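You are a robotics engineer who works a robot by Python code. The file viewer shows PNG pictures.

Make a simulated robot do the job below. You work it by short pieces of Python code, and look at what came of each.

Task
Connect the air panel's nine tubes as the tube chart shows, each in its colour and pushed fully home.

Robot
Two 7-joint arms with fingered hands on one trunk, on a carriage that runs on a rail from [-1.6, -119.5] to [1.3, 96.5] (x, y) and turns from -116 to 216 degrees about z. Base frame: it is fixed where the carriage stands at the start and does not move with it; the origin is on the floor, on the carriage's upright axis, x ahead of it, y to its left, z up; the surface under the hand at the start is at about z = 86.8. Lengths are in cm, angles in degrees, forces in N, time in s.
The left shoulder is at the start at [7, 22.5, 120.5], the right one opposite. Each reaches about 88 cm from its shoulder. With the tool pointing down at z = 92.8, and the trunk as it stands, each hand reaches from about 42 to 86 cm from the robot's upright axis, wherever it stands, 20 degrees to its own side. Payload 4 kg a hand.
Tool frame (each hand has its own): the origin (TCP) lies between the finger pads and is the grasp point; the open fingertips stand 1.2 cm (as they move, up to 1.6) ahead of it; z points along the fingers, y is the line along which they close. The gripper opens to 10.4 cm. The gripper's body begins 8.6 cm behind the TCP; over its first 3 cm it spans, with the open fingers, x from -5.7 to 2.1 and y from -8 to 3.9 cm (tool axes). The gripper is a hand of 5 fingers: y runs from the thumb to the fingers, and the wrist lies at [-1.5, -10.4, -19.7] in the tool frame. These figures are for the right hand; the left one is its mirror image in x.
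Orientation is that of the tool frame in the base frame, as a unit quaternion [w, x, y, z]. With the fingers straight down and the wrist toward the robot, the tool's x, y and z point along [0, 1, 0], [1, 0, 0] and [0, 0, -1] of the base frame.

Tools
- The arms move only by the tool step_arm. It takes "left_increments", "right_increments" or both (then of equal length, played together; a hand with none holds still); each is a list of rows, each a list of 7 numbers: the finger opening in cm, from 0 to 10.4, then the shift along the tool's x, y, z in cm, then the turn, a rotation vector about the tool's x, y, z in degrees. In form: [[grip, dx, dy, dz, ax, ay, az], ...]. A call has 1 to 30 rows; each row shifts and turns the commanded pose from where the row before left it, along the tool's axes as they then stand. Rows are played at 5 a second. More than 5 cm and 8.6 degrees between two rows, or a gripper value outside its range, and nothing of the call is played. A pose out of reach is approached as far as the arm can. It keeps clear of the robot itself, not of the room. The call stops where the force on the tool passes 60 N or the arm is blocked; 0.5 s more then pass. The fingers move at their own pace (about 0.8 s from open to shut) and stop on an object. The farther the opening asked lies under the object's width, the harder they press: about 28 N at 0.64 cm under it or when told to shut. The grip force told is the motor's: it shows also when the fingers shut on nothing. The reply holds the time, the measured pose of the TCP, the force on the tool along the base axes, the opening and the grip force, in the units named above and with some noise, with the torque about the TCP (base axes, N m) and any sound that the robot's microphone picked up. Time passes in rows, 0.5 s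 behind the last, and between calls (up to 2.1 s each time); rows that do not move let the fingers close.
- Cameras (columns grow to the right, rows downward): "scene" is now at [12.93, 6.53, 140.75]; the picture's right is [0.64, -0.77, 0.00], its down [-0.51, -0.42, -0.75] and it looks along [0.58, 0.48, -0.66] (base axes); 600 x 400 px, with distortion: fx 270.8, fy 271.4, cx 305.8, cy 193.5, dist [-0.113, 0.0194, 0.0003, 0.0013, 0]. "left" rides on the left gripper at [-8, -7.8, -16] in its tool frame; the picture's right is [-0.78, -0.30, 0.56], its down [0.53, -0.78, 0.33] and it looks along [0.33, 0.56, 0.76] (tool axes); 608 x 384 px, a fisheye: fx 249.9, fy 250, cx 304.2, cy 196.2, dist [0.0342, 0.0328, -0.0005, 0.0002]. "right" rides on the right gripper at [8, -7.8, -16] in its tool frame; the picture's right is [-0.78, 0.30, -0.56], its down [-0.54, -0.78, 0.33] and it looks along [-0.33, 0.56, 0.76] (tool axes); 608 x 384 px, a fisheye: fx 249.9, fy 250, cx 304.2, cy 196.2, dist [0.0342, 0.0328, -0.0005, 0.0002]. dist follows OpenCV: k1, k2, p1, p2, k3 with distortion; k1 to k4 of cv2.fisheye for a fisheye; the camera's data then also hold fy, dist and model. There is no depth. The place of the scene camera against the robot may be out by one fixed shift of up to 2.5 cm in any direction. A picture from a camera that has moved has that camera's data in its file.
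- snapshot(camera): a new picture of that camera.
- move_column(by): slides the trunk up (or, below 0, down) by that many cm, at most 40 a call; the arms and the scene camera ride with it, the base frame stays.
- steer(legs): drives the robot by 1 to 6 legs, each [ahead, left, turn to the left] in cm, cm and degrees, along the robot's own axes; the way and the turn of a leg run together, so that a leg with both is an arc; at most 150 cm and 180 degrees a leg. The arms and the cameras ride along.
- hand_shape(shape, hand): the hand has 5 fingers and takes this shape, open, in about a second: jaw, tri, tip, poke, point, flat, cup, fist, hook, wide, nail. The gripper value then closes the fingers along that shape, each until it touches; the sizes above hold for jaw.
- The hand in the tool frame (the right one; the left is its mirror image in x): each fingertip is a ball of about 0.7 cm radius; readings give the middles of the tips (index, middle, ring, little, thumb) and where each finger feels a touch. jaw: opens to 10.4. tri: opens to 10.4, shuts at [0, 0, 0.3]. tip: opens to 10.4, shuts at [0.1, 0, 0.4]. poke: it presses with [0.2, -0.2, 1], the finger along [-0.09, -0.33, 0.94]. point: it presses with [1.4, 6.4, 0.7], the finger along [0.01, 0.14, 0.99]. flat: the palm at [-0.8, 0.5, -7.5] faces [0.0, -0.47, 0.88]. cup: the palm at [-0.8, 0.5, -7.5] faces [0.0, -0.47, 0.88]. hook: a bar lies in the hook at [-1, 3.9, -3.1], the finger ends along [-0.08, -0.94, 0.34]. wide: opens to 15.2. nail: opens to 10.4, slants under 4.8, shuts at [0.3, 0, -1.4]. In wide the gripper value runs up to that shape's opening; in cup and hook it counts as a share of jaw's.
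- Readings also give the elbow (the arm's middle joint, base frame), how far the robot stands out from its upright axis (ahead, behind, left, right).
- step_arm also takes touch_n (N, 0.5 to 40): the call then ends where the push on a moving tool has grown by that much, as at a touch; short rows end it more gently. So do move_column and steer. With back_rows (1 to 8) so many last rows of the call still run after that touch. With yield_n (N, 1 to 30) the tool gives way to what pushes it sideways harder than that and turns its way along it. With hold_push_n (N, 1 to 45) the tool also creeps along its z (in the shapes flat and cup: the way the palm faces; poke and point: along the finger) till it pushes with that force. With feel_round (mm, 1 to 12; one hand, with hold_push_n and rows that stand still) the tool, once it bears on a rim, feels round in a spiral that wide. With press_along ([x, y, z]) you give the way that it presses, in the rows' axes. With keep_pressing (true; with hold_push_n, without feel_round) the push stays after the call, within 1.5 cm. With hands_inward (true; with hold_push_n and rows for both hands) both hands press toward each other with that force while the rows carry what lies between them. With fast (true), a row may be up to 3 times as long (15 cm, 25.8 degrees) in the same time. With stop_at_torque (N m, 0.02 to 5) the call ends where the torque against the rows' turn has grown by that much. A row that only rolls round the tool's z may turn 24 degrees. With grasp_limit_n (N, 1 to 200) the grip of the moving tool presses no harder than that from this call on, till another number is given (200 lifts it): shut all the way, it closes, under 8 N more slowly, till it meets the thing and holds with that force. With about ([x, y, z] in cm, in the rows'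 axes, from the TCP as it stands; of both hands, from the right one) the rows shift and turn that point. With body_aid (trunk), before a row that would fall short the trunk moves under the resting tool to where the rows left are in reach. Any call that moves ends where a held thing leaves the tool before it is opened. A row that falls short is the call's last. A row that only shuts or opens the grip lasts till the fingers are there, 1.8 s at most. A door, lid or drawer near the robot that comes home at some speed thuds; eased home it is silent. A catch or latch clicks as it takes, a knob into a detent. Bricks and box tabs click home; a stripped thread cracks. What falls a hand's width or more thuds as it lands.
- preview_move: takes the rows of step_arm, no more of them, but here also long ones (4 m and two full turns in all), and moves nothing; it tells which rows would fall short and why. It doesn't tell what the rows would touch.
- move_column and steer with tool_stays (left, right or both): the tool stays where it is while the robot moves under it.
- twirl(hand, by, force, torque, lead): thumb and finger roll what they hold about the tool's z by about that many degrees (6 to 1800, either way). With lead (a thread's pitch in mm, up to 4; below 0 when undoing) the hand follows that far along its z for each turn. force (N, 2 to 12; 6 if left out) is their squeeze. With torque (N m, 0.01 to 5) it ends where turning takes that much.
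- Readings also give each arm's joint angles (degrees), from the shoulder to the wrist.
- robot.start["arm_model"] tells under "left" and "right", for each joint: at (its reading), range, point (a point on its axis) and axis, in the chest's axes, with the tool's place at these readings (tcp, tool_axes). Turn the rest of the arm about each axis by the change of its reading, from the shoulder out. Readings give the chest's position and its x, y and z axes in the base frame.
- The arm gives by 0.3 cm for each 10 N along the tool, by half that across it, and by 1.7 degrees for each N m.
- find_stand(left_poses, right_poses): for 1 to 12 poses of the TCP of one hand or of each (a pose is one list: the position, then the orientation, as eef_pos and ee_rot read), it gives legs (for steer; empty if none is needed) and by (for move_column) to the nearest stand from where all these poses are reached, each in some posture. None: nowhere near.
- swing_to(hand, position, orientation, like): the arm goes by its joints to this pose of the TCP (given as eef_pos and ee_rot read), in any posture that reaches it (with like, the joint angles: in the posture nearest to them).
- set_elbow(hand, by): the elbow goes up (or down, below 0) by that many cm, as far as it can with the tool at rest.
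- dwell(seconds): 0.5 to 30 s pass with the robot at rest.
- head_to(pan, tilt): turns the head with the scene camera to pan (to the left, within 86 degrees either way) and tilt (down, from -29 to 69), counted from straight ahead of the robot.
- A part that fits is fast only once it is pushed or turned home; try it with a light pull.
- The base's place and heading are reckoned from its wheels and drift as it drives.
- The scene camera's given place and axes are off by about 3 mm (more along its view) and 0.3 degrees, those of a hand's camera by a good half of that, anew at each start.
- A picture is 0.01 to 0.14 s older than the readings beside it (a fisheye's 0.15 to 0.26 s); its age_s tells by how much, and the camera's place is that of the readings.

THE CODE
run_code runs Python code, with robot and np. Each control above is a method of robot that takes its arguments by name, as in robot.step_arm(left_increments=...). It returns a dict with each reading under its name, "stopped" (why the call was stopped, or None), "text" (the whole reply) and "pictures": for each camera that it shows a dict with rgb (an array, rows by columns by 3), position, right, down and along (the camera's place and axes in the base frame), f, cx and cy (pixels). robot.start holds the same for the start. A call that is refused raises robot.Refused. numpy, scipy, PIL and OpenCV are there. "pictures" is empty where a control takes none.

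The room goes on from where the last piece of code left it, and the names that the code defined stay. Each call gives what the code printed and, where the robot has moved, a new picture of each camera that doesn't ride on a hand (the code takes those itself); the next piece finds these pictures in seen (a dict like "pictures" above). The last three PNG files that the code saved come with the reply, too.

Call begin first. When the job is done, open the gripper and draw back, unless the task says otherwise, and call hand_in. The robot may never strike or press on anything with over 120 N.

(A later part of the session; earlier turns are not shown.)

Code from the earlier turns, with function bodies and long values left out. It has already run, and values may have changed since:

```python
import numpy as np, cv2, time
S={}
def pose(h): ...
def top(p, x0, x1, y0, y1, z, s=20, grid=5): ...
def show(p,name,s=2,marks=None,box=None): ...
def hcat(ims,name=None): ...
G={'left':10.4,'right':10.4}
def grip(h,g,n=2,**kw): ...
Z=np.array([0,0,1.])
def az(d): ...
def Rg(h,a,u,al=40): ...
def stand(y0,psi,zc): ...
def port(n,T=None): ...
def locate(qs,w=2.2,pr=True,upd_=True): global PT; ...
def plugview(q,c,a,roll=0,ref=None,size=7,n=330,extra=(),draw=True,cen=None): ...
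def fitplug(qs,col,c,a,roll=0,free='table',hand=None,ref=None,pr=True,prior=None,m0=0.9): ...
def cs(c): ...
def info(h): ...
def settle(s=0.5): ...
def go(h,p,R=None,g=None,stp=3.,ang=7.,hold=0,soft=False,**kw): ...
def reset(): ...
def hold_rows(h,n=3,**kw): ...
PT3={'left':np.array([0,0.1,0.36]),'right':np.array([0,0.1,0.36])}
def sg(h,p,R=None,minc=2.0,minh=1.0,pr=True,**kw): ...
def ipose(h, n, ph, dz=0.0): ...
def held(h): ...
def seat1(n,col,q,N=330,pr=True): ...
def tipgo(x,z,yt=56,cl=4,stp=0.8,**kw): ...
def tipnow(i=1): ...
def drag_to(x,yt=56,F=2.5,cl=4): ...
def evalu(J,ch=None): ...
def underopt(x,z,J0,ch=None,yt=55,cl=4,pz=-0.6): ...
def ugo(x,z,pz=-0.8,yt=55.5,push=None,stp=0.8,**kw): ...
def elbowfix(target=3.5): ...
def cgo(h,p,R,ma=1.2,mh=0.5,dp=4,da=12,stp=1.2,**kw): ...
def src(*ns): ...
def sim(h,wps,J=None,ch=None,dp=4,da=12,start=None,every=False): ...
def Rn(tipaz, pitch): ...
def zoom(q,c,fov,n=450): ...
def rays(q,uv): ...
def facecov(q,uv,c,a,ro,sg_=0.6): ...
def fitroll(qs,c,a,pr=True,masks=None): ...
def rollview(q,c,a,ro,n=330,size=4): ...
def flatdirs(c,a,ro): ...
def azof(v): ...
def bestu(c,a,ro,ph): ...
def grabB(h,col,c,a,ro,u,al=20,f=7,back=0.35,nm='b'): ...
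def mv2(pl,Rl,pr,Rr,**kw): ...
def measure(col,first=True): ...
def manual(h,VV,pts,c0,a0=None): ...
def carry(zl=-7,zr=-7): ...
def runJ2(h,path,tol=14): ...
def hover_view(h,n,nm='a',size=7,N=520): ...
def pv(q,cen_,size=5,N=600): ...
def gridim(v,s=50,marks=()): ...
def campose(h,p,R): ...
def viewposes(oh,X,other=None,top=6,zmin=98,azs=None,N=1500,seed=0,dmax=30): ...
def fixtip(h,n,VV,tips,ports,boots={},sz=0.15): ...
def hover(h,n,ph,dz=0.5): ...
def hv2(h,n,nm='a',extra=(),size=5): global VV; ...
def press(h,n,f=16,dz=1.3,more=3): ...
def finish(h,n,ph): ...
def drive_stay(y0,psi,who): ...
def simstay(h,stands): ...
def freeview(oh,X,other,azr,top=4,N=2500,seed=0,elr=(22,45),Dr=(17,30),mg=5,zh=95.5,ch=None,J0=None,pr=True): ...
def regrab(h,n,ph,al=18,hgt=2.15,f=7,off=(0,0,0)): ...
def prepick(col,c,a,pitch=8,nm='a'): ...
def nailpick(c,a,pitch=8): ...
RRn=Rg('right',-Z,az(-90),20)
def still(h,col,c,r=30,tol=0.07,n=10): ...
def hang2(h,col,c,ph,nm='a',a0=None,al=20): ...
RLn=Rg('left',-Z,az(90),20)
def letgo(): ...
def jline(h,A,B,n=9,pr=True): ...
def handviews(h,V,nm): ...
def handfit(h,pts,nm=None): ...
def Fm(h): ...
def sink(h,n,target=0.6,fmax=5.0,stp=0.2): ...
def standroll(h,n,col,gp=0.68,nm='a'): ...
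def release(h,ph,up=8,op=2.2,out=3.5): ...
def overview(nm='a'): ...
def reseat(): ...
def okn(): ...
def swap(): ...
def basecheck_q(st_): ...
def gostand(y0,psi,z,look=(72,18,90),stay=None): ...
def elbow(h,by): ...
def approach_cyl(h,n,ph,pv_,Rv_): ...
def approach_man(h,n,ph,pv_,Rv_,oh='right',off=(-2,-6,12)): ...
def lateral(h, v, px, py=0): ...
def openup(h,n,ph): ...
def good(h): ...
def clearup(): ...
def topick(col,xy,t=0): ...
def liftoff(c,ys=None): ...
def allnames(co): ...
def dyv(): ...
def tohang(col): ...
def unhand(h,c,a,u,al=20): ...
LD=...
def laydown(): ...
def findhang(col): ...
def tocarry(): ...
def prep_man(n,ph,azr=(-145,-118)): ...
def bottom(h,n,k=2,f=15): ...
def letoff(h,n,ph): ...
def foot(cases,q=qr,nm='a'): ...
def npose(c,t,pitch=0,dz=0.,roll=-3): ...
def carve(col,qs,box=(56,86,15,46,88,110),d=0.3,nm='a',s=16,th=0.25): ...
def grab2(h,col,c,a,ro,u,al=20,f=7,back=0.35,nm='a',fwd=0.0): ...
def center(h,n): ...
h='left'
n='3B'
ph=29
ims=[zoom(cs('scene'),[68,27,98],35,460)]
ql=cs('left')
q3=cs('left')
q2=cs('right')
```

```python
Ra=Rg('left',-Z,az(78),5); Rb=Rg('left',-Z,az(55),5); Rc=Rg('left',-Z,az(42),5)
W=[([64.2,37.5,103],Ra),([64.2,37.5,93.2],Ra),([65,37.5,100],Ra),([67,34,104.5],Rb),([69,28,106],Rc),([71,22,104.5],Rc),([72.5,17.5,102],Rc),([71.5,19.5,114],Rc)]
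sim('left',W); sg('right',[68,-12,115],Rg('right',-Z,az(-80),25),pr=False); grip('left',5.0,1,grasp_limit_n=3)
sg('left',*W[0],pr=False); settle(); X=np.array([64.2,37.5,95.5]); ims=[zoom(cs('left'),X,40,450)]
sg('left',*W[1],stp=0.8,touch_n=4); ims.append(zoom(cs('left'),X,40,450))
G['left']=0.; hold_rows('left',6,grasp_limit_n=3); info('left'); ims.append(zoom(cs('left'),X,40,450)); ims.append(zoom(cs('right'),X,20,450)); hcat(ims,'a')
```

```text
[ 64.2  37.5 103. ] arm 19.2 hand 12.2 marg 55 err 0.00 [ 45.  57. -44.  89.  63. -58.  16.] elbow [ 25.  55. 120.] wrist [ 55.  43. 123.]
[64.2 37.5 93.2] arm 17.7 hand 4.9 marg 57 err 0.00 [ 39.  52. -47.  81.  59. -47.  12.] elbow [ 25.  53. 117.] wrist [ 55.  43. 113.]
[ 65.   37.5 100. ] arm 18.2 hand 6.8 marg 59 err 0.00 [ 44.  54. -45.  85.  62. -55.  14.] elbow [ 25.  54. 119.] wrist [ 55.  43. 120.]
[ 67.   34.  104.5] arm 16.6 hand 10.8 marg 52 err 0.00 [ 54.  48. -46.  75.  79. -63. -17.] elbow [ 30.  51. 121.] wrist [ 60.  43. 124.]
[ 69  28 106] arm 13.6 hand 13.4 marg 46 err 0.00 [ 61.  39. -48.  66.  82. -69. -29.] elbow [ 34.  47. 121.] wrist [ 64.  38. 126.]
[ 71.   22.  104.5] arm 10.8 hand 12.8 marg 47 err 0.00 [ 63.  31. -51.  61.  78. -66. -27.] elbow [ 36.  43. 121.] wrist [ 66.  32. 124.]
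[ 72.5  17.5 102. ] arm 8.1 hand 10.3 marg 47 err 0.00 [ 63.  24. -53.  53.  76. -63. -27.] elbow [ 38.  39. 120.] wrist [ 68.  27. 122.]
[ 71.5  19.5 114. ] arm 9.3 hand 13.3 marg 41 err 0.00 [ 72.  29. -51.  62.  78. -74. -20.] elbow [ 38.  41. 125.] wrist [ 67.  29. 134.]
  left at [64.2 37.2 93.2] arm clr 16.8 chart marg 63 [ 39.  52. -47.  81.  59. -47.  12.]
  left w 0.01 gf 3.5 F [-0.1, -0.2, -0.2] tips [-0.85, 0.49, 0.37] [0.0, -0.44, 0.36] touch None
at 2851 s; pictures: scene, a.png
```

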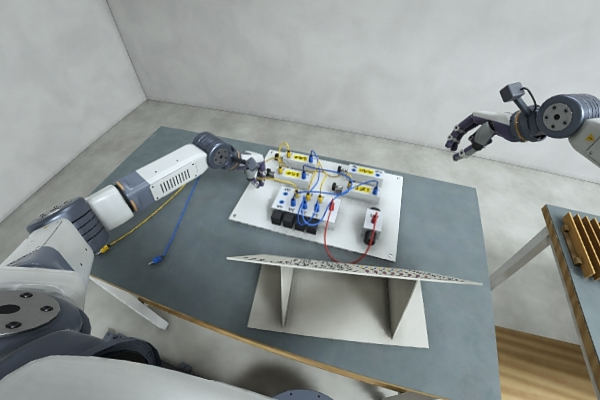

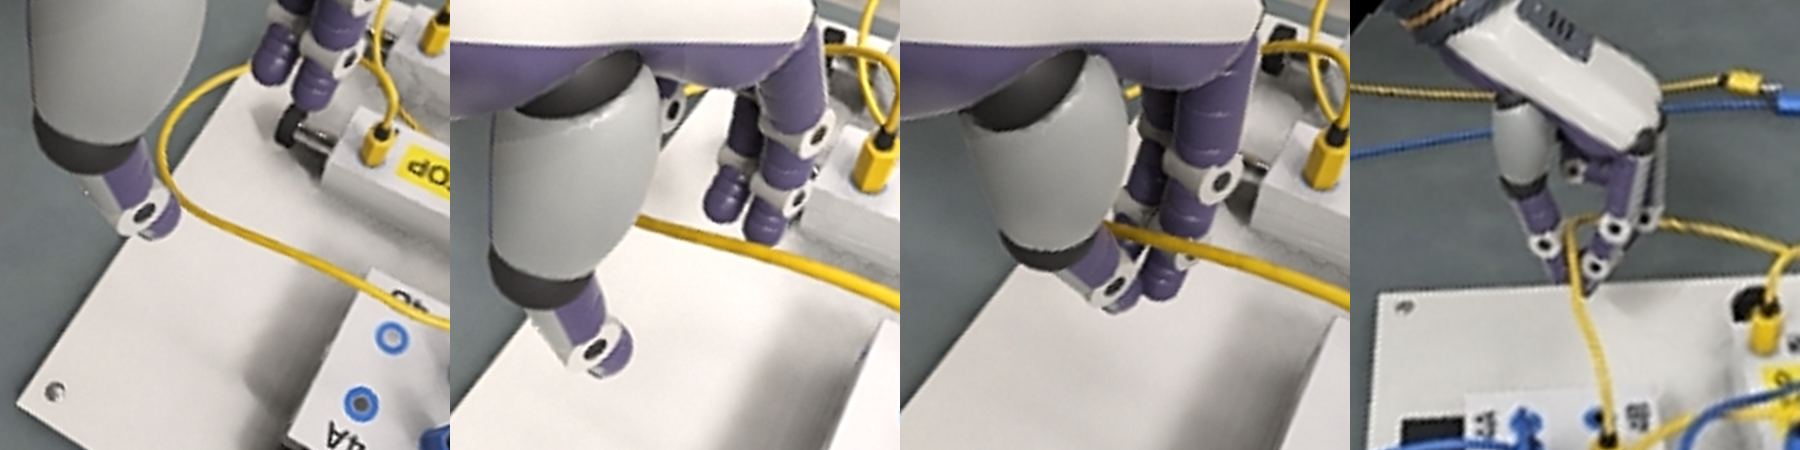

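```python
ims=[]
for w in W[2:7]:
    go('left',np.array(w[0],float),w[1],stp=0.8,touch_n=3.5,hold=1); print(pose('left')[0],S['left_ft_force']); ims.append(zoom(cs('scene'),[68,25,97],30,360))
hcat(ims,'a'); hcat([show(cs('left'),None,1.2),show(cs('right'),None,1.2)],'b')
```

```text
[ 65.09  37.31 100.06] [0.3, -0.1, 1.3]
[ 67.01  33.69 104.55] [-1.0, 0.1, -0.3]
[ 69.08  27.84 105.99] [0.3, -0.5, -0.1]
[ 70.9   21.83 104.52] [0.9, 0.0, -0.6]
[ 72.41  17.31 101.85] [0.1, 0.3, -0.2]
at 2866 s; pictures: scene, a.png, b.png
```

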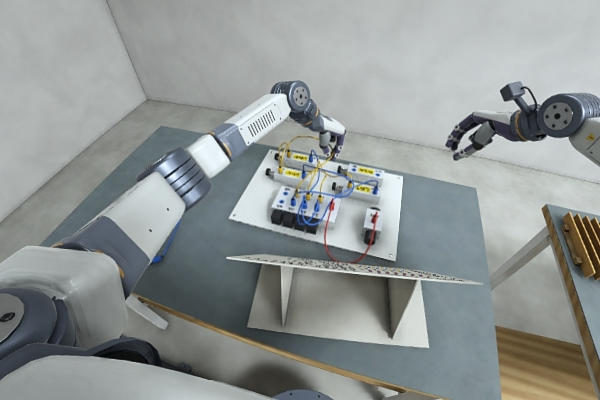

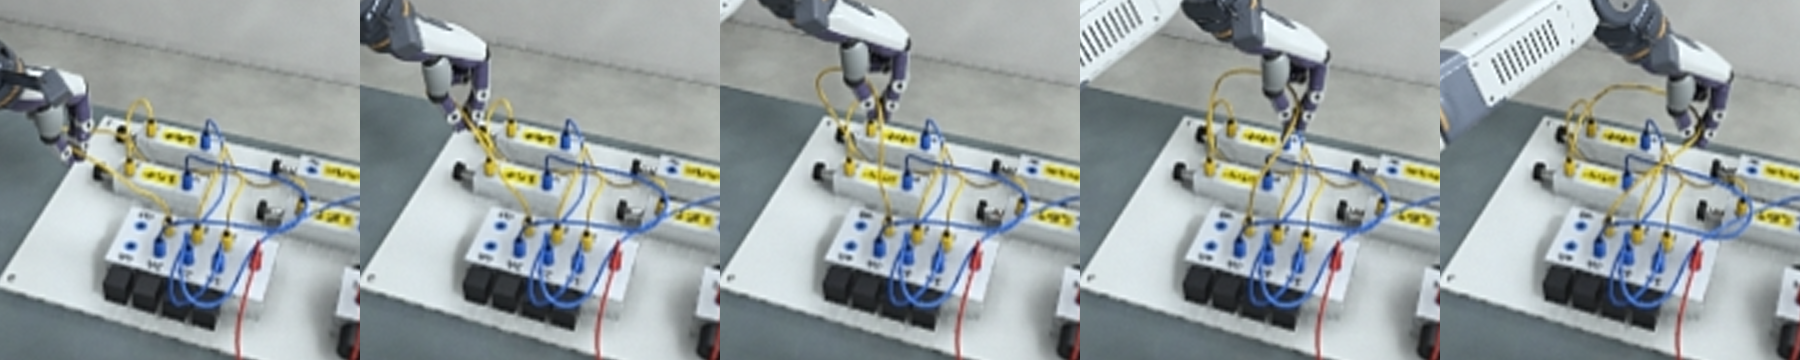

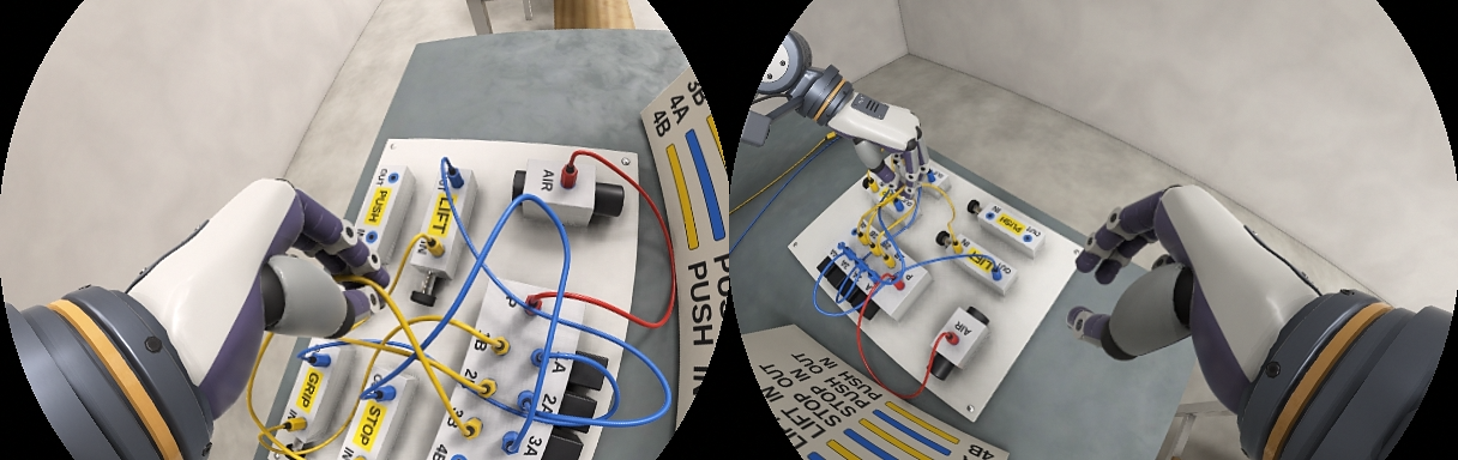

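```python
go('left',np.array([71.5,14.5,102.]),Rc,stp=0.6,touch_n=2.5,hold=3,soft=True); print(S['left_ft_force']); settle(2)
go('left',np.array([71.5,17,103.5]),Rc,stp=0.6,hold=1); grip('left',8.5,3); reset()
go('left',np.array([71,19,115.]),Rc,stp=0.6,touch_n=3.0,hold=2,soft=True); print(S['left_ft_force'],pose('left')[0]); p=pose('left')[0]
hcat([show(cs('left'),None,1.2),zoom(cs('right'),p+[0,3,-12],35,460),zoom(cs('scene'),[70,22,98],30,460)],'a')
```

```text
[-0.2, 2.2, 0.1]
[0.1, 0.8, -0.2] [ 71.04  19.12 115.11]
at 2879 s; pictures: scene, a.png
```

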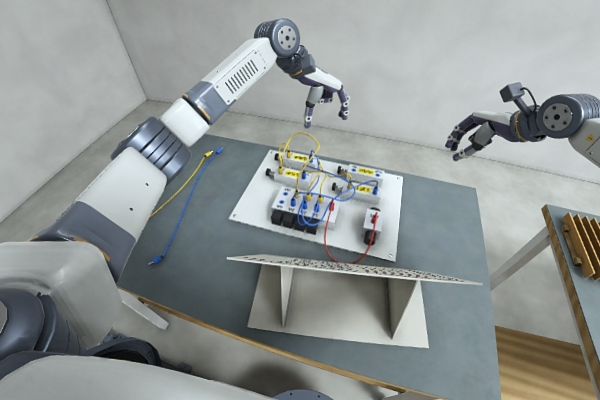

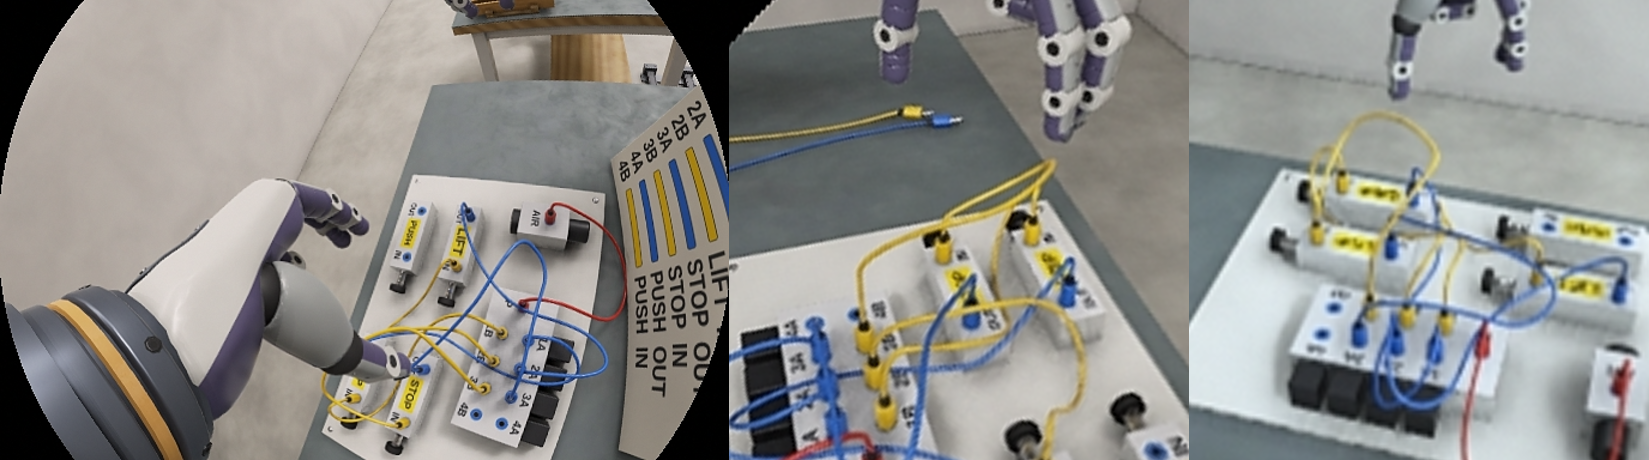

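```python
grip('left',2.2,1); sg('left',[66,30,120],Rg('left',-Z,az(70),15),pr=False)
c,a=topick('yellow',(78.7,65.2),-20); cY,aY=c.copy(),a.copy(); print(c,azof(a))
p,R=npose(c,-10,8,9); sg('left',p-3*az(0),R,pr=False); settle(); q=cs('left')
cB,aB,_=fitplug([q],'blue',np.array([81,62.6,86.65]),az(0)); cY,aY,_=fitplug([q],'yellow',cY,aY)
hcat([top(q,68,90,54,74,86.4,s=30)],'b')
```

```text
gap 37.9 dist 46 | l err 0.0 m 28 arm 19.1 hand 28.9 [ 71  55 -39  97  84 -87  13] | r err 0.0 m 25 arm 23.2 hand 22.7 [ 108   54  -84  102  -87   72 -145]
  base clr 13.0
base [  0.42  45.76 -40.9 ] chest [0.63, 45.57, 134.18]
plug [78.71 65.15 86.65] a [ 0.97 -0.24  0.  ] az -13.7 el 0.0 roll 0 rms 0.207 dil [0.62]
  left at [78.7 65.2 87.6] arm clr 15.5 table marg 29 [ 39.  65. -58.  70.  38. -86. 130.]
plug [78.73 65.33 86.65] a [ 0.94 -0.33 -0.  ] az -19.1 el -0.0 roll 0 rms 0.159 dil [0.54]
[78.73 65.33 86.65] -19.0535498071842
plug [81.53 62.16 86.65] a [ 0.99 -0.17 -0.  ] az -9.8 el -0.0 roll -0 rms 0.104 dil [0.44]
plug [78.68 65.27 86.65] a [ 0.97 -0.23  0.  ] az -13.5 el 0.0 roll 0 rms 0.207 dil [0.63]
at 2910 s; pictures: scene, a.png, b.png
```

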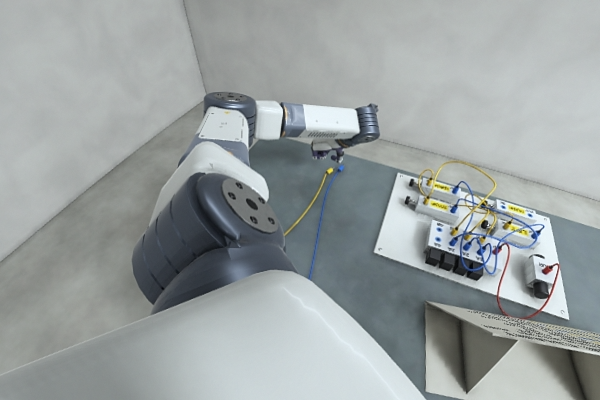

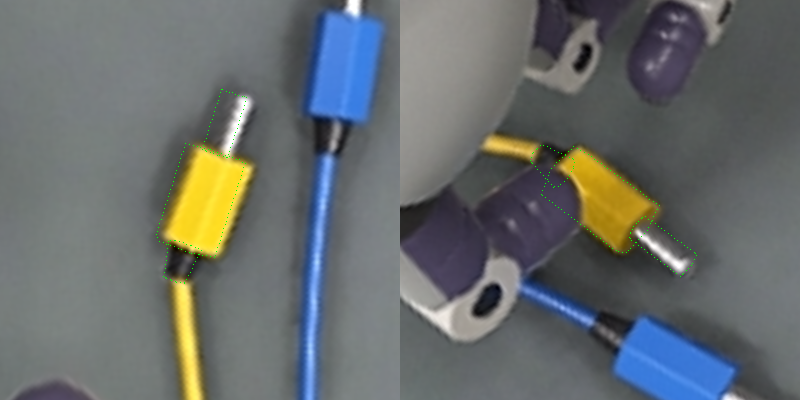

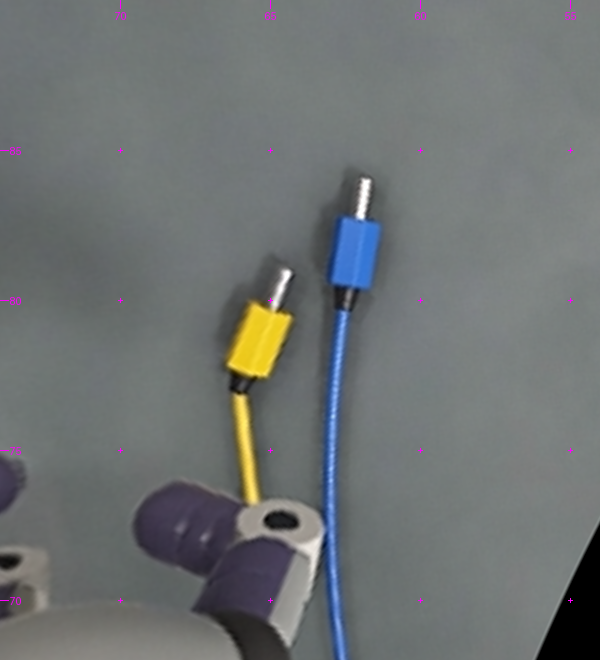

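```python
c=np.array([78.75,65.3+0.25,86.65]); a=az(-19); p,R=npose(c,-19,8,3); sg('left',p,R,minh=0.5,pr=False)
im=nailpick(c,a); okn()
p,R=npose(np.array([78.5,71.5,86.65]),-10,8,2.4); cgo('left',p,R,dp=10,stp=0.8); okn()
go('left',p-1.8*Z,R,stp=0.6); go('left',p-2.5*Z,R,stp=0.2,hold=1,touch_n=2.5,soft=True); grip('left',2.5,3,grasp_limit_n=5); reset()
go('left',p+4*Z,R,stp=1.0); c,a=prepick('blue',cB,aB); hcat([im,top(cs('left'),70,90,54,78,86.4,s=22)],'b')
```

```text
STOP stopped in row 7 (left hand): the force on the tool changed by as much as was asked; the commanded pose now lies on the row's line, as far along as the tool got
  down z 0.20288933238490192 [0.3, 1.3, 1.6]
  left w 0.86 gf 5.2 F [0.8, -0.6, 3.6] tips [-0.44, 1.05, -1.24] [-0.28, -1.39, -1.53] touch [[-0.29, 0.59, -1.03], None, None, None, [-0.23, -0.88, -1.21]]
  left w 0.78 gf 5.1 F [-1.3, -0.5, -1.2] tips [-0.47, 1.05, -1.34] [-0.28, -1.39, -1.53] touch [[-0.13, 0.42, -0.91], None, None, None, [-0.35, -0.84, -0.97]]
  left w 0.7 gf 4.0 F [0.5, 0.1, -0.1] tips [-0.42, 1.1, -1.33] [-0.28, -1.39, -1.53] touch [[-0.06, 0.5, -0.96], None, None, None, [-0.14, -0.77, -0.98]]
  at [78.43 71.7  87.53] [ 35.  70. -57.  68.  42. -82. 130.] [15.4, 2.1]
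  left w 0.59 gf 3.5 F [0.1, 0.5, -0.5] tips [-0.23, 1.01, -1.27] [-0.28, -1.39, -1.53] touch [[-0.1, 0.44, -0.91], None, None, None, [-0.25, -0.84, -1.03]]
STOP stopped in row 3 (left hand): the force on the tool changed by as much as was asked; the commanded pose now lies on the row's line, as far along as the tool got
plug [81.58 62.55 86.65] a [ 0.95 -0.31 -0.  ] az -18.1 el -0.0 roll 0 rms 0.202 dil [0.38]
  left at [81.7 62.5 88.1] arm clr 15.7 table marg 31 [ 43.  60. -57.  62.  35. -84. 123.]
plug [81.59 62.68 86.65] a [ 0.92 -0.39 -0.  ] az -23.0 el -0.0 roll 0 rms 0.123 dil [0.29]
at 2931 s; pictures: scene, a.png, b.png
```

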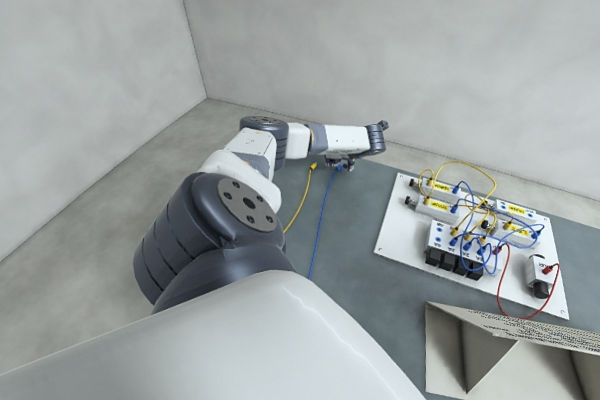

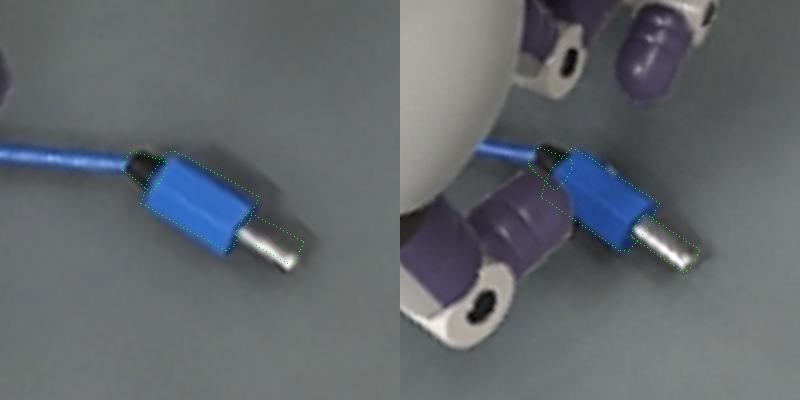

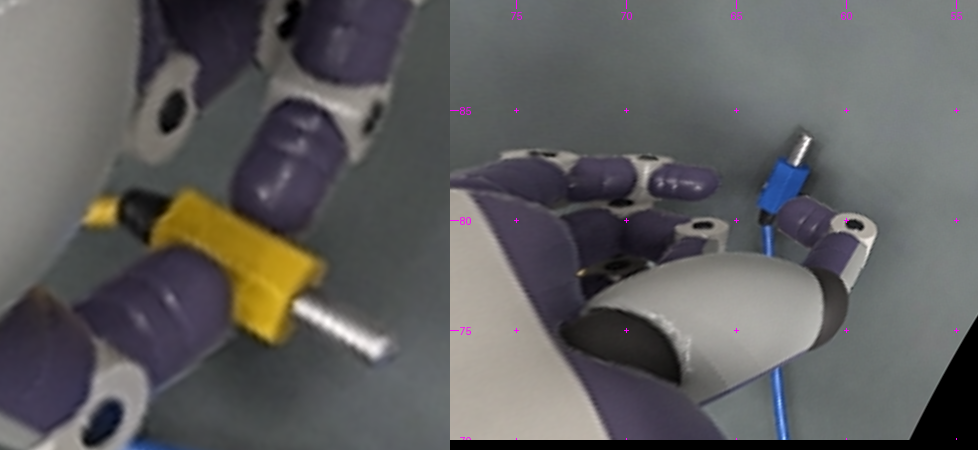

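```python
im=nailpick(c,a); okn(); hcat([im],'a')
```

```text
STOP stopped in row 8 (left hand): the force on the tool changed by as much as was asked; the commanded pose now lies on the row's line, as far along as the tool got
  down z 0.0228893323848951 [0.9, 0.3, 0.2]
  left w 1.0 gf 5.0 F [1.2, 0.4, 3.8] tips [-0.44, 1.16, -1.39] [-0.35, -1.39, -1.6] touch [[-0.33, 0.73, -1.4], None, None, None, [-0.31, -0.79, -1.34]]
  left w 0.89 gf 4.9 F [0.0, 0.0, -0.1] tips [-0.46, 1.0, -1.45] [-0.34, -1.25, -1.54] touch [[-0.14, 0.52, -0.99], None, None, None, [-0.41, -0.81, -1.06]]
  left w 0.82 gf 3.5 F [0.3, 0.3, 0.5] tips [-0.46, 1.0, -1.45] [-0.39, -1.3, -1.55] touch [[-0.04, 0.49, -0.85], None, None, None, [-0.4, -0.84, -1.01]]
at 2940 s; pictures: scene, a.png
```

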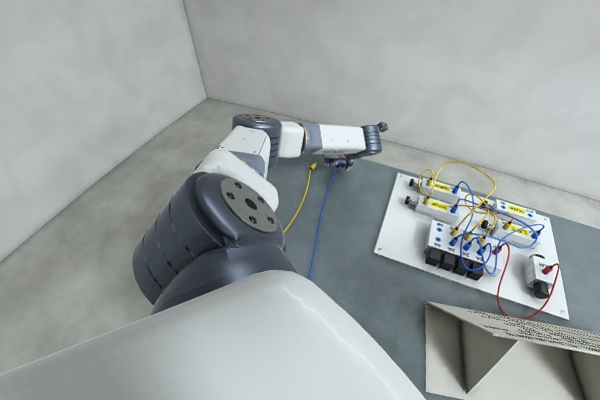

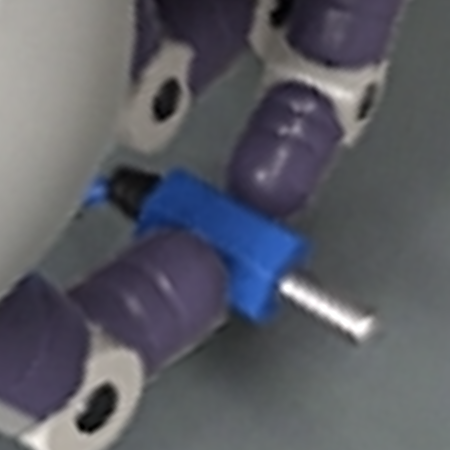

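```python
liftoff(c,ys=57); hcat([show(cs('scene'),None,1.2)],'b'); c,a,ro,Q=tohang('blue')
```

```text
at [78.7  61.74 93.85] [ 31.  77. -52.  91.  33. -77. 143.] [20.4, 8.4]
  left w 0.78 gf 3.8 F [0.8, 0.3, 0.0] tips [-0.33, 0.96, -1.29] [-0.21, -1.32, -1.66] touch [[-0.12, 0.42, -0.92], None, None, None, [-0.44, -0.74, -1.01]]
  at [ 74.61  60.67 101.92] [ 24.  99. -56. 114.  24. -56. 158.] [25.8, 15.9]
  left w 0.76 gf 3.1 F [-0.4, 0.4, 0.6] tips [-0.39, 0.97, -1.28] [-0.2, -1.45, -1.41] touch [[-0.1, 0.43, -0.86], None, None, None, [-0.34, -0.8, -1.09]]
  base clr 14.7
base [  0.64  45.33 -28.9 ] chest [0.66, 45.5, 134.8]
base [  1.16  57.34 -28.7 ] chest [0.72, 57.02, 134.96]
  left w 0.77 gf 3.1 F [-0.6, -0.4, -0.6] tips [-0.34, 0.95, -1.43] [-0.22, -1.39, -1.49] touch [[-0.03, 0.49, -0.85], None, None, None, [-0.16, -0.82, -1.13]]
  at [ 69.06  59.59 113.94] [ 37.  75. -48. 121.  20. -58. 135.] [28.2, 26.9]
  left w 0.77 gf 3.5 F [0.7, 0.4, -1.1] tips [-0.34, 0.95, -1.43] [-0.22, -1.39, -1.49] touch [[-0.05, 0.51, -0.98], None, None, None, [-0.36, -0.79, -1.09]]
  at [ 62.98  59.46 126.94] [ 40.  95. -41. 130.  41. -34. 129.] [26.7, 26.6]
  left w 0.77 gf 3.6 F [0.1, 0.8, 0.0] tips [-0.34, 0.95, -1.43] [-0.22, -1.43, -1.56] touch [[0.05, 0.48, -0.83], None, None, None, [-0.29, -0.8, -1.12]]
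  at [ 59.9   58.69 133.82] [ 47.  98. -35. 134.  54. -39. 126.] [24.1, 24.0]
  left w 0.79 gf 3.5 F [0.4, 0.3, -0.7] tips [-0.32, 1.1, -1.26] [-0.08, -1.31, -1.52] touch [[-0.08, 0.63, -0.92], None, None, None, [-0.33, -0.84, -0.95]]
  at [ 58.98  50.92 145.96] [ 72.  64. -31. 127.  59. -74. 118.] [21.6, 21.5]
  left w 0.72 gf 3.1 F [-0.5, -0.5, 0.5] tips [-0.38, 1.03, -1.32] [-0.33, -1.44, -1.39] touch [[-0.12, 0.45, -0.85], None, None, None, [-0.2, -0.81, -0.98]]
  at [ 59.05  50.97 151.96] [ 82.  59. -31. 120.  62. -82. 115.] [21.6, 21.5]
  left w 0.72 gf 3.8 F [-0.2, 0.2, -0.1] tips [-0.38, 1.03, -1.32] [-0.33, -1.44, -1.39] touch [[-0.09, 0.51, -0.91], None, None, None, [-0.27, -0.81, -1.13]]
  swing px 0.3
  rough [ 58.37  52.54 104.7 ] [1.27, 0.99]
plug [ 58.48  52.56 105.1 ] a [ 0.01  0.02 -1.  ] az 57.9 el -88.6 roll 13 rms 0.195 dil [-0.24 -0.53 -0.28]
   view 0 n 334 best 57.0 contrast 1.46
   view 1 n 120 best 9.0 contrast 2.11
   view 2 n 236 best 54.0 contrast 1.63
  flats toward [-60, -120]
at 2986 s; pictures: scene, b.png, a.png
```

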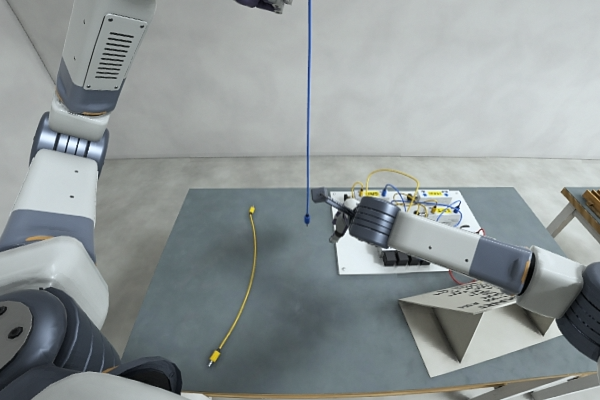

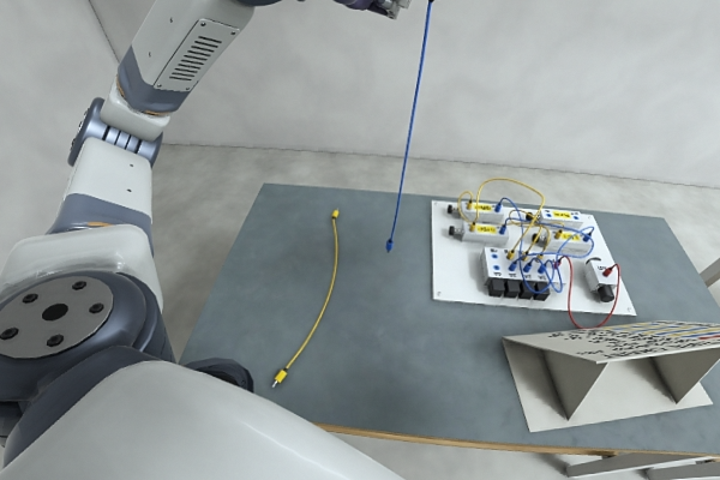

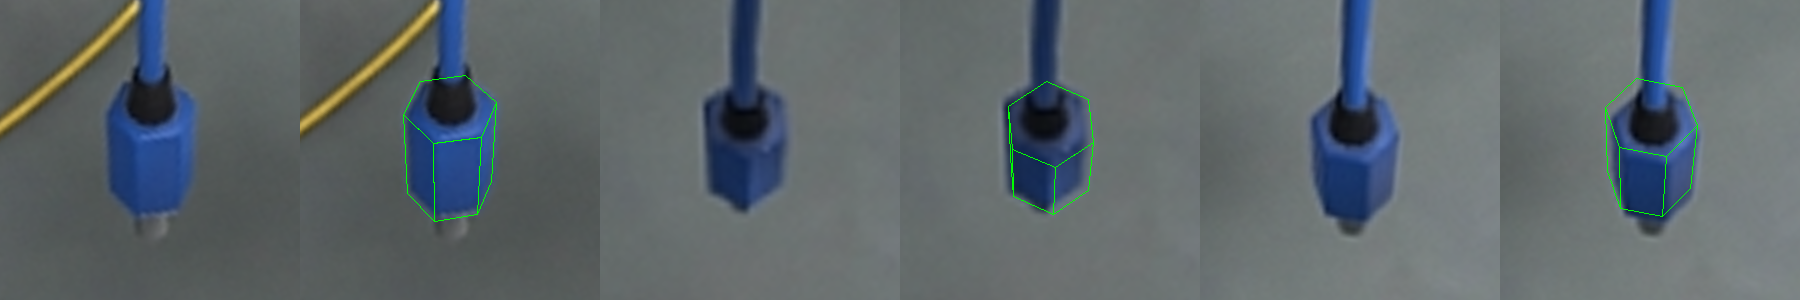

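```python
for u in bestu(c,a,ro,-90)[:2]:
    R2=Rg('right',a,u,20); pg=c-0.35*a-R2@PT3['right']; print(round(azof(u))); sim('right',[(pg+6*u,R2),(pg,R2),(dyv()+[58,44,112],RRn)])
```

```text
-60
[ 61.4  47.2 105.7] arm 7.4 hand 14.8 marg 1 err 8.96 [  81.    4.  -97.   58.  -80.   40. -171.] elbow [ 25.  17. 129.] wrist [ 54.  29. 123.]
[ 58.4  52.4 105.8] arm 5.7 hand 17.5 marg 1 err 4.75 [  75.   -3.  -88.   63.  -90.   45. -171.] elbow [ 27.  22. 126.] wrist [ 53.  40. 124.]
[ 58.   46.1 112. ] arm 10.1 hand 20.5 marg 19 err 0.00 [  87.    7.  -94.   84. -113.   48. -117.] elbow [ 25.  16. 133.] wrist [ 48.  38. 130.]
-120
[ 55.3  47.3 105.6] arm 7.3 hand 17.6 marg 19 err 0.00 [  75.    4.  -93.   93. -145.   71.  -74.] elbow [ 25.  18. 126.] wrist [ 42.  45. 123.]
[ 58.3  52.5 105.8] arm 7.5 hand 18.1 marg 16 err 0.00 [  75.   -7.  -93.   81. -144.   70.  -75.] elbow [ 27.  24. 126.] wrist [ 45.  50. 124.]
[ 58.   46.1 112. ] arm 9.4 hand 20.4 marg 22 err 0.00 [  83.    8.  -89.   84. -116.   52. -119.] elbow [ 24.  16. 131.] wrist [ 48.  38. 130.]
at 2986 s; pictures: none, as the robot has not moved
```

```python
u=bestu(c,a,ro,-120)[0]; grab2('right','blue',c,a,ro,u,fwd=0.02); hold_rows('right',2,grasp_limit_n=6); info('right')
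```

```text
[ 55.8  48.1 105.7] err 0.0 marg 19 arm 7.4 chart hand 17.7 plate [  75.    2.  -93.   91. -145.   71.  -74.]
   [ 58.3  52.5 105.8] err 0.0 marg 16 arm 7.7 chart hand 18.4 table [  75.   -7.  -93.   81. -145.   70.  -75.]
  correction [[-0.08, 0.1, 0.0], [-0.08, 0.11, 0.0], [-0.07, 0.11, -0.0]]
  right w 0.51 gf 5.5 F [0.3, 0.1, 0.8] tips [0.87, 0.85, 0.44] [-0.03, -1.37, 0.29] touch [[0.62, 0.56, 0.3], [-0.63, 0.49, 0.62], None, None, [0.01, -0.65, 0.31]]
  right w 0.52 gf 4.2 F [-0.3, -0.3, -0.4] tips [0.87, 0.85, 0.44] [-0.03, -1.37, 0.29] touch [[0.55, 0.48, 0.27], [-0.57, 0.43, 0.56], None, None, [0.0, -0.69, 0.28]]
at 2997 s; pictures: scene, a.png
```

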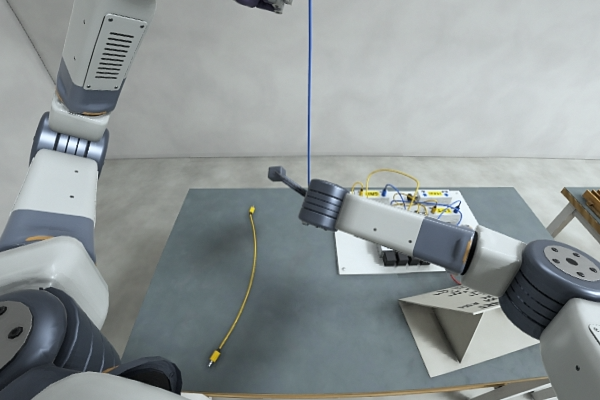

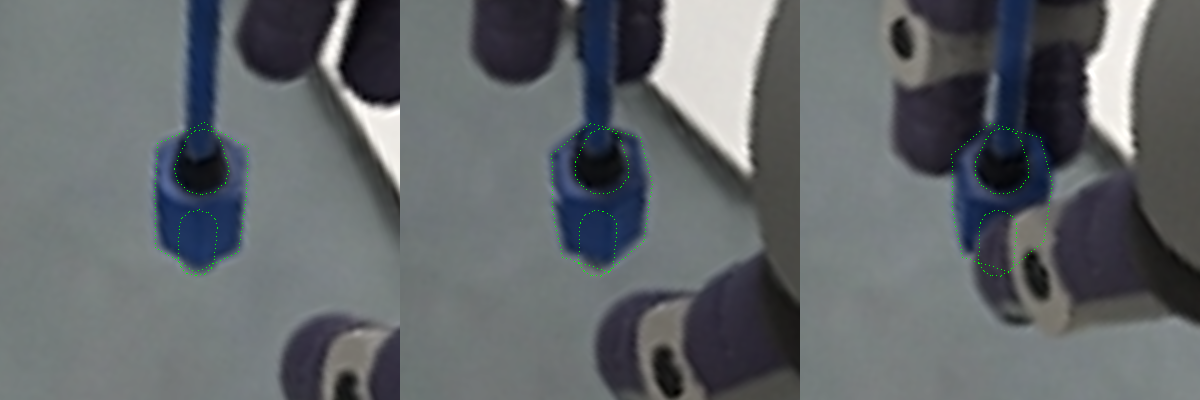

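```python
print([(np.round(l[0]).tolist(),np.round(r[0]).tolist()) for l,r in LD],dyv())
hold_rows('right',1,grasp_limit_n=6.5); sg('right',dyv()+[58,44,112],RRn); info('right'); assert min(r[0][1] for l,r in LD)>38 or min(r[0][2] for l,r in LD)>105
laydown(); c=findhang('blue'); print(c); settle(4); c,a,ro,Q=hang2('left','blue',c,90)
```

```text
[([66, 55, 146], [57, 41, 113]), ([70, 55, 129], [56, 41, 112]), ([73, 55, 112], [57, 40, 110]), ([72, 55, 98], [59, 39, 107]), ([72.0, 55.0, 88.0], [60, 39, 105])] [0.   2.06 0.  ]
  right at [ 58.3  46.1 112.1] arm clr 12.8 chart marg 30 [  83.    8.  -90.   84. -116.   51. -119.]
  right w 0.5 gf 4.2 F [-0.7, 0.1, 0.0] tips [0.87, 0.85, 0.44] [-0.07, -1.33, 0.32] touch [[0.63, 0.52, 0.35], [-0.57, 0.52, 0.65], None, None, [0.02, -0.73, 0.31]]
  left w 0.76 gf 3.1 F [0.0, -0.1, 0.2] tips [-0.38, 0.97, -1.45] [-0.23, -1.32, -1.56] touch [[-0.35, 0.48, -0.78], None, None, None, [-0.25, -0.77, -1.08]]
  right w 0.63 gf 5.8 F [0.0, -0.6, -0.5] tips [0.87, 0.85, 0.44] [0.04, -1.25, 0.32] touch [[0.71, 0.5, 0.27], [-0.6, 0.5, 0.61], None, None, [0.1, -0.73, 0.28]]
  right at [ 60.9  48.  135.9] arm clr 27.7 chart marg 21 [ 110.   -2.  -84.   65.  -86.   63. -131.]
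  right w 0.52 gf 6.6 F [0.7, 0.2, -0.9] tips [0.95, 0.93, 0.48] [-0.03, -1.19, 0.33] touch [[0.64, 0.43, 0.31], [-0.68, 0.5, 0.53], None, None, [-0.04, -0.72, 0.31]]
  left at [ 63.9  64.  107. ] arm clr 34.1 table marg 25 [ 38.  80. -52. 119.  44. -54.  86.]
[59.95 53.08 95.85]
  rough [60.31 52.2  94.74] [1.18, 0.96]
plug [60.46 52.11 95.05] a [-0.01  0.02 -1.  ] az 130.5 el -88.8 roll 3 rms 0.239 dil [-0.31 -0.24 -0.08]
   view 0 n 312 best 48.0 contrast 1.70
   view 1 n 144 best 0.0 contrast 2.04
   view 2 n 267 best 3.0 contrast 3.37
  flats toward [117, 57]
at 3044 s; pictures: scene, b.png, a.png
```

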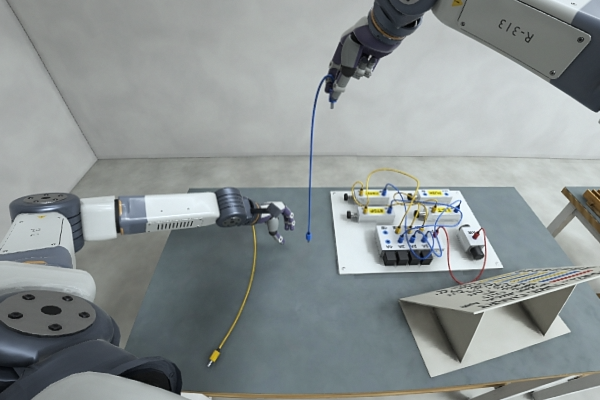

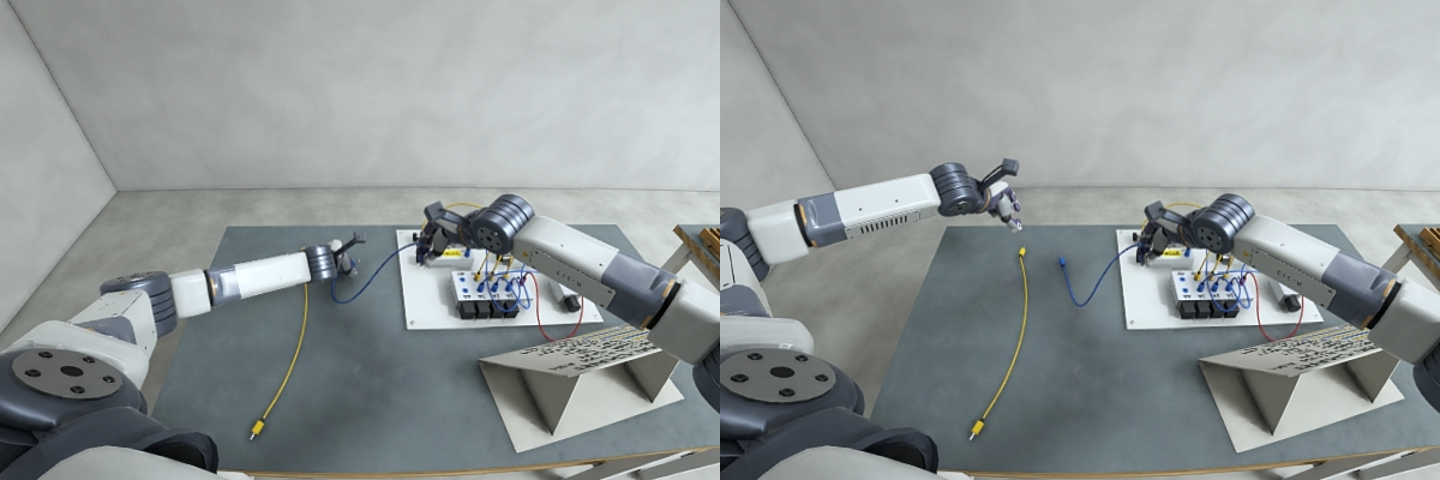

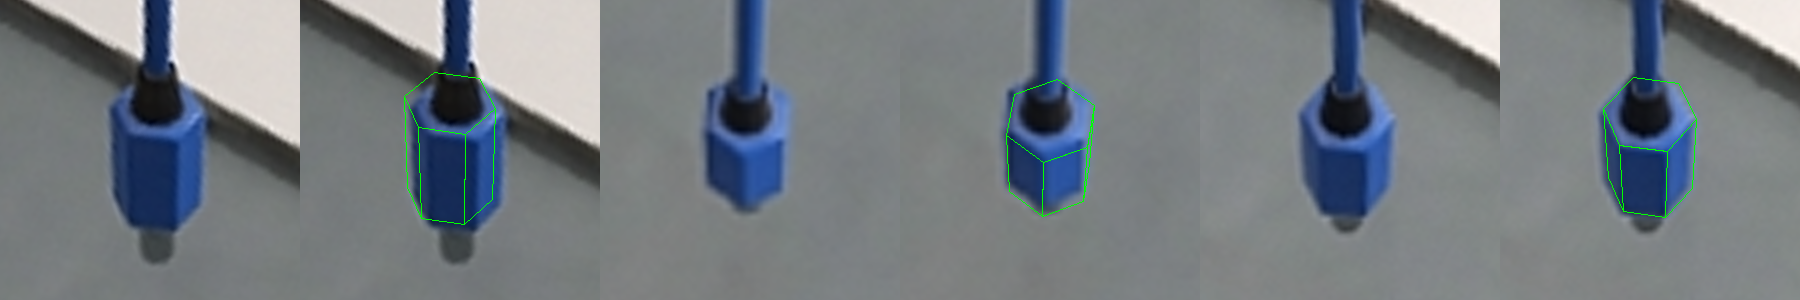

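```python
u=bestu(c,a,ro,100)[0]; grab2('left','blue',c,a,ro,u,fwd=-0.04,back=0.45); hold_rows('left',2,grasp_limit_n=5); info('left')
```

```text
[58.1 56.6 96. ] err 0.0 marg 26 arm 21.3 table hand 6.7 table [ 29.  52. -56. 118.  11. -88. 119.]
   [60.3 52.1 95.9] err 0.0 marg 26 arm 21.7 table hand 8.4 table [ 34.  44. -57. 110.  11. -89. 115.]
  correction [[0.07, 0.3, -0.0], [0.08, 0.3, -0.0], [0.07, 0.31, -0.0]]
  left w 0.47 gf 4.9 F [0.5, 0.7, -0.2] tips [-0.93, 1.11, 0.42] [0.1, -1.14, 0.37] touch [[-0.68, 0.65, 0.41], [0.4, 0.44, 0.63], None, None, [0.05, -0.54, 0.35]]
  left w 0.33 gf 3.7 F [-0.2, -0.5, 0.6] tips [-0.93, 1.04, 0.41] [0.1, -1.14, 0.37] touch [[-0.68, 0.73, 0.47], [0.39, 0.26, 0.62], None, None, [-0.01, -0.57, 0.3]]
at 3057 s; pictures: scene, a.png
```

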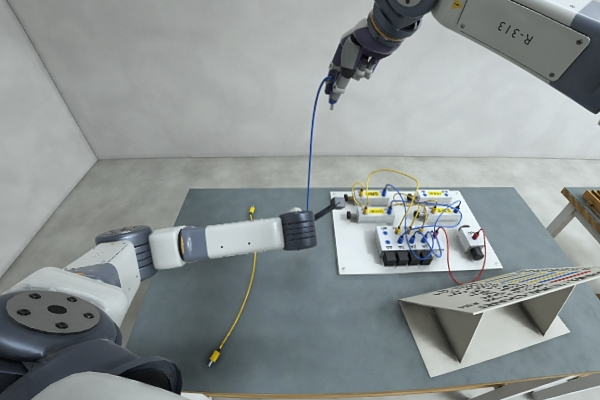

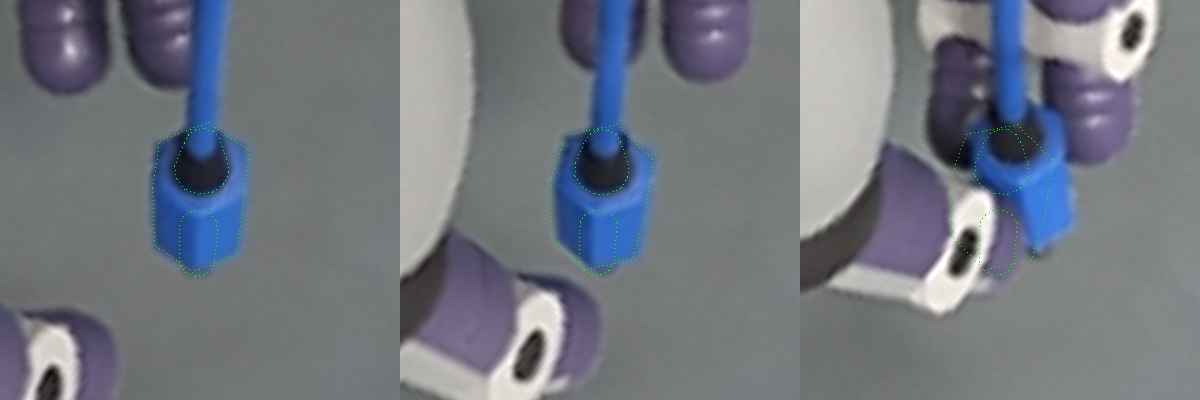

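```python
hold_rows('left',2,grasp_limit_n=5.5); tocarry(); settle(); ql=cs('left'); qr=cs('right')
hcat([plugview(qr,*held('left'),0,n=420,size=10),plugview(ql,*held('left'),0,n=420,size=7),plugview(ql,*held('right'),0,n=420,size=10),plugview(qr,*held('right'),0,n=420,size=7)],'a')
n='PUSHOUT'; ph=-85
for stn in [(2,22,134),(6,18,134),(8,24,134)]:
    ch=stand(*stn); print(stn)
    sim('right',[ipose('right',n,ph,14),ipose('right',n,ph,-1.4),ipose('right',n,-110,-1.4)],ch=ch,start=ipose('right',port(n)+[-15,-4,0],ph,30))
    sim('left',[(port(n)+[-3,18.5,22],Rg('left',-Z,az(102),50)),(port(n)+[-1,18.5,15],Rg('left',-Z,az(102),50))],ch=ch,start=(port(n)+[-20,22,30],RLn))
```

```text
left w 0.34 gf 3.8 F [0.3, -0.1, -0.2] tips [-0.9, 1.04, 0.39] [0.17, -1.04, 0.29] touch [[-0.73, 0.78, 0.38], [0.42, 0.3, 0.78], None, None, [-0.06, -0.61, 0.31]]
  right w 0.38 gf 7.0 F [0.3, -0.5, -0.7] tips [0.82, 0.95, 0.34] [0.03, -1.19, 0.38] touch [[0.54, 0.4, 0.4], [-0.75, 0.5, 0.52], None, None, [-0.11, -0.71, 0.28]]
(2, 22, 134)
[ 81.1   2.2 107.6] arm 16.4 hand 15.8 marg 39 err 0.00 [  88.   44. -102.   69. -112.   38. -118.] elbow [ 47. -27. 132.] wrist [ 70.  -6. 125.]
[81.1  2.2 92.2] arm 9.7 hand 0.4 marg 43 err 0.00 [  72.   35. -104.   52. -117.   22. -115.] elbow [ 47. -23. 125.] wrist [ 70.  -6. 110.]
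[81.   2.3 92.2] arm 8.3 hand 0.4 marg 21 err 0.00 [  70.   32.  -99.   57. -143.   44.  -75.] elbow [ 47. -21. 124.] wrist [ 68.  -0. 110.]
[ 78.3  20.9 112.3] arm 9.5 hand 19.8 marg 1 err 3.21 [ 79. -14. -43.   3.  94. -44.  -4.] elbow [ 32.  28. 129.] wrist [ 63.  33. 123.]
[ 80.3  20.9 105.3] arm 5.8 hand 11.0 marg 1 err 8.66 [ 71. -16. -49.   3. 105. -40. -13.] elbow [ 31.  27. 125.] wrist [ 61.  30. 114.]
(6, 18, 134)
[ 81.1   2.2 107.6] arm 15.6 hand 15.8 marg 41 err 0.00 [  87.   42. -100.   66. -108.   37. -125.] elbow [ 45. -25. 132.] wrist [ 70.  -6. 125.]
[81.1  2.2 92.2] arm 8.3 hand 0.4 marg 44 err 0.00 [  72.   33. -102.   49. -108.   21. -128.] elbow [ 45. -21. 124.] wrist [ 70.  -6. 110.]
[81.   2.3 92.2] arm 7.7 hand 0.4 marg 23 err 0.00 [  71.   30. -101.   55. -141.   41.  -79.] elbow [ 46. -19. 124.] wrist [ 68.  -0. 110.]
[ 78.3  20.9 112.3] arm 9.9 hand 20.4 marg 14 err 0.00 [ 75.  -9. -41.  16.  81. -42.   9.] elbow [ 33.  34. 127.] wrist [ 65.  34. 124.]
[ 80.3  20.9 105.3] arm 5.7 hand 11.6 marg 1 err 9.52 [ 64.  -3. -58.  32.  89. -32.  16.] elbow [ 30.  36. 120.] wrist [ 61.  31. 115.]
(8, 24, 134)
[ 81.1   2.2 107.6] arm 15.6 hand 15.8 marg 36 err 0.00 [  88.   55. -102.   74. -109.   36. -124.] elbow [ 46. -26. 133.] wrist [ 70.  -6. 125.]
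[81.1  2.2 92.2] arm 9.6 hand 0.4 marg 42 err 0.00 [  72.   46. -105.   58. -115.   19. -119.] elbow [ 47. -21. 126.] wrist [ 70.  -6. 110.]
[81.   2.3 92.2] arm 8.1 hand 0.4 marg 19 err 0.00 [  68.   43.  -96.   64. -145.   43.  -76.] elbow [ 47. -20. 124.] wrist [ 68.  -0. 110.]
[ 78.3  20.9 112.3] arm 11.0 hand 19.1 marg 1 err 3.83 [ 78. -21. -48.   3.  95. -40.   0.] elbow [ 31.  31. 129.] wrist [ 62.  33. 122.]
[ 80.3  20.9 105.3] arm 5.7 hand 10.2 marg 1 err 9.51 [ 69. -22. -53.   3. 106. -36. -10.] elbow [ 30.  30. 124.] wrist [ 60.  31. 113.]
at 3064 s; pictures: scene, a.png
```

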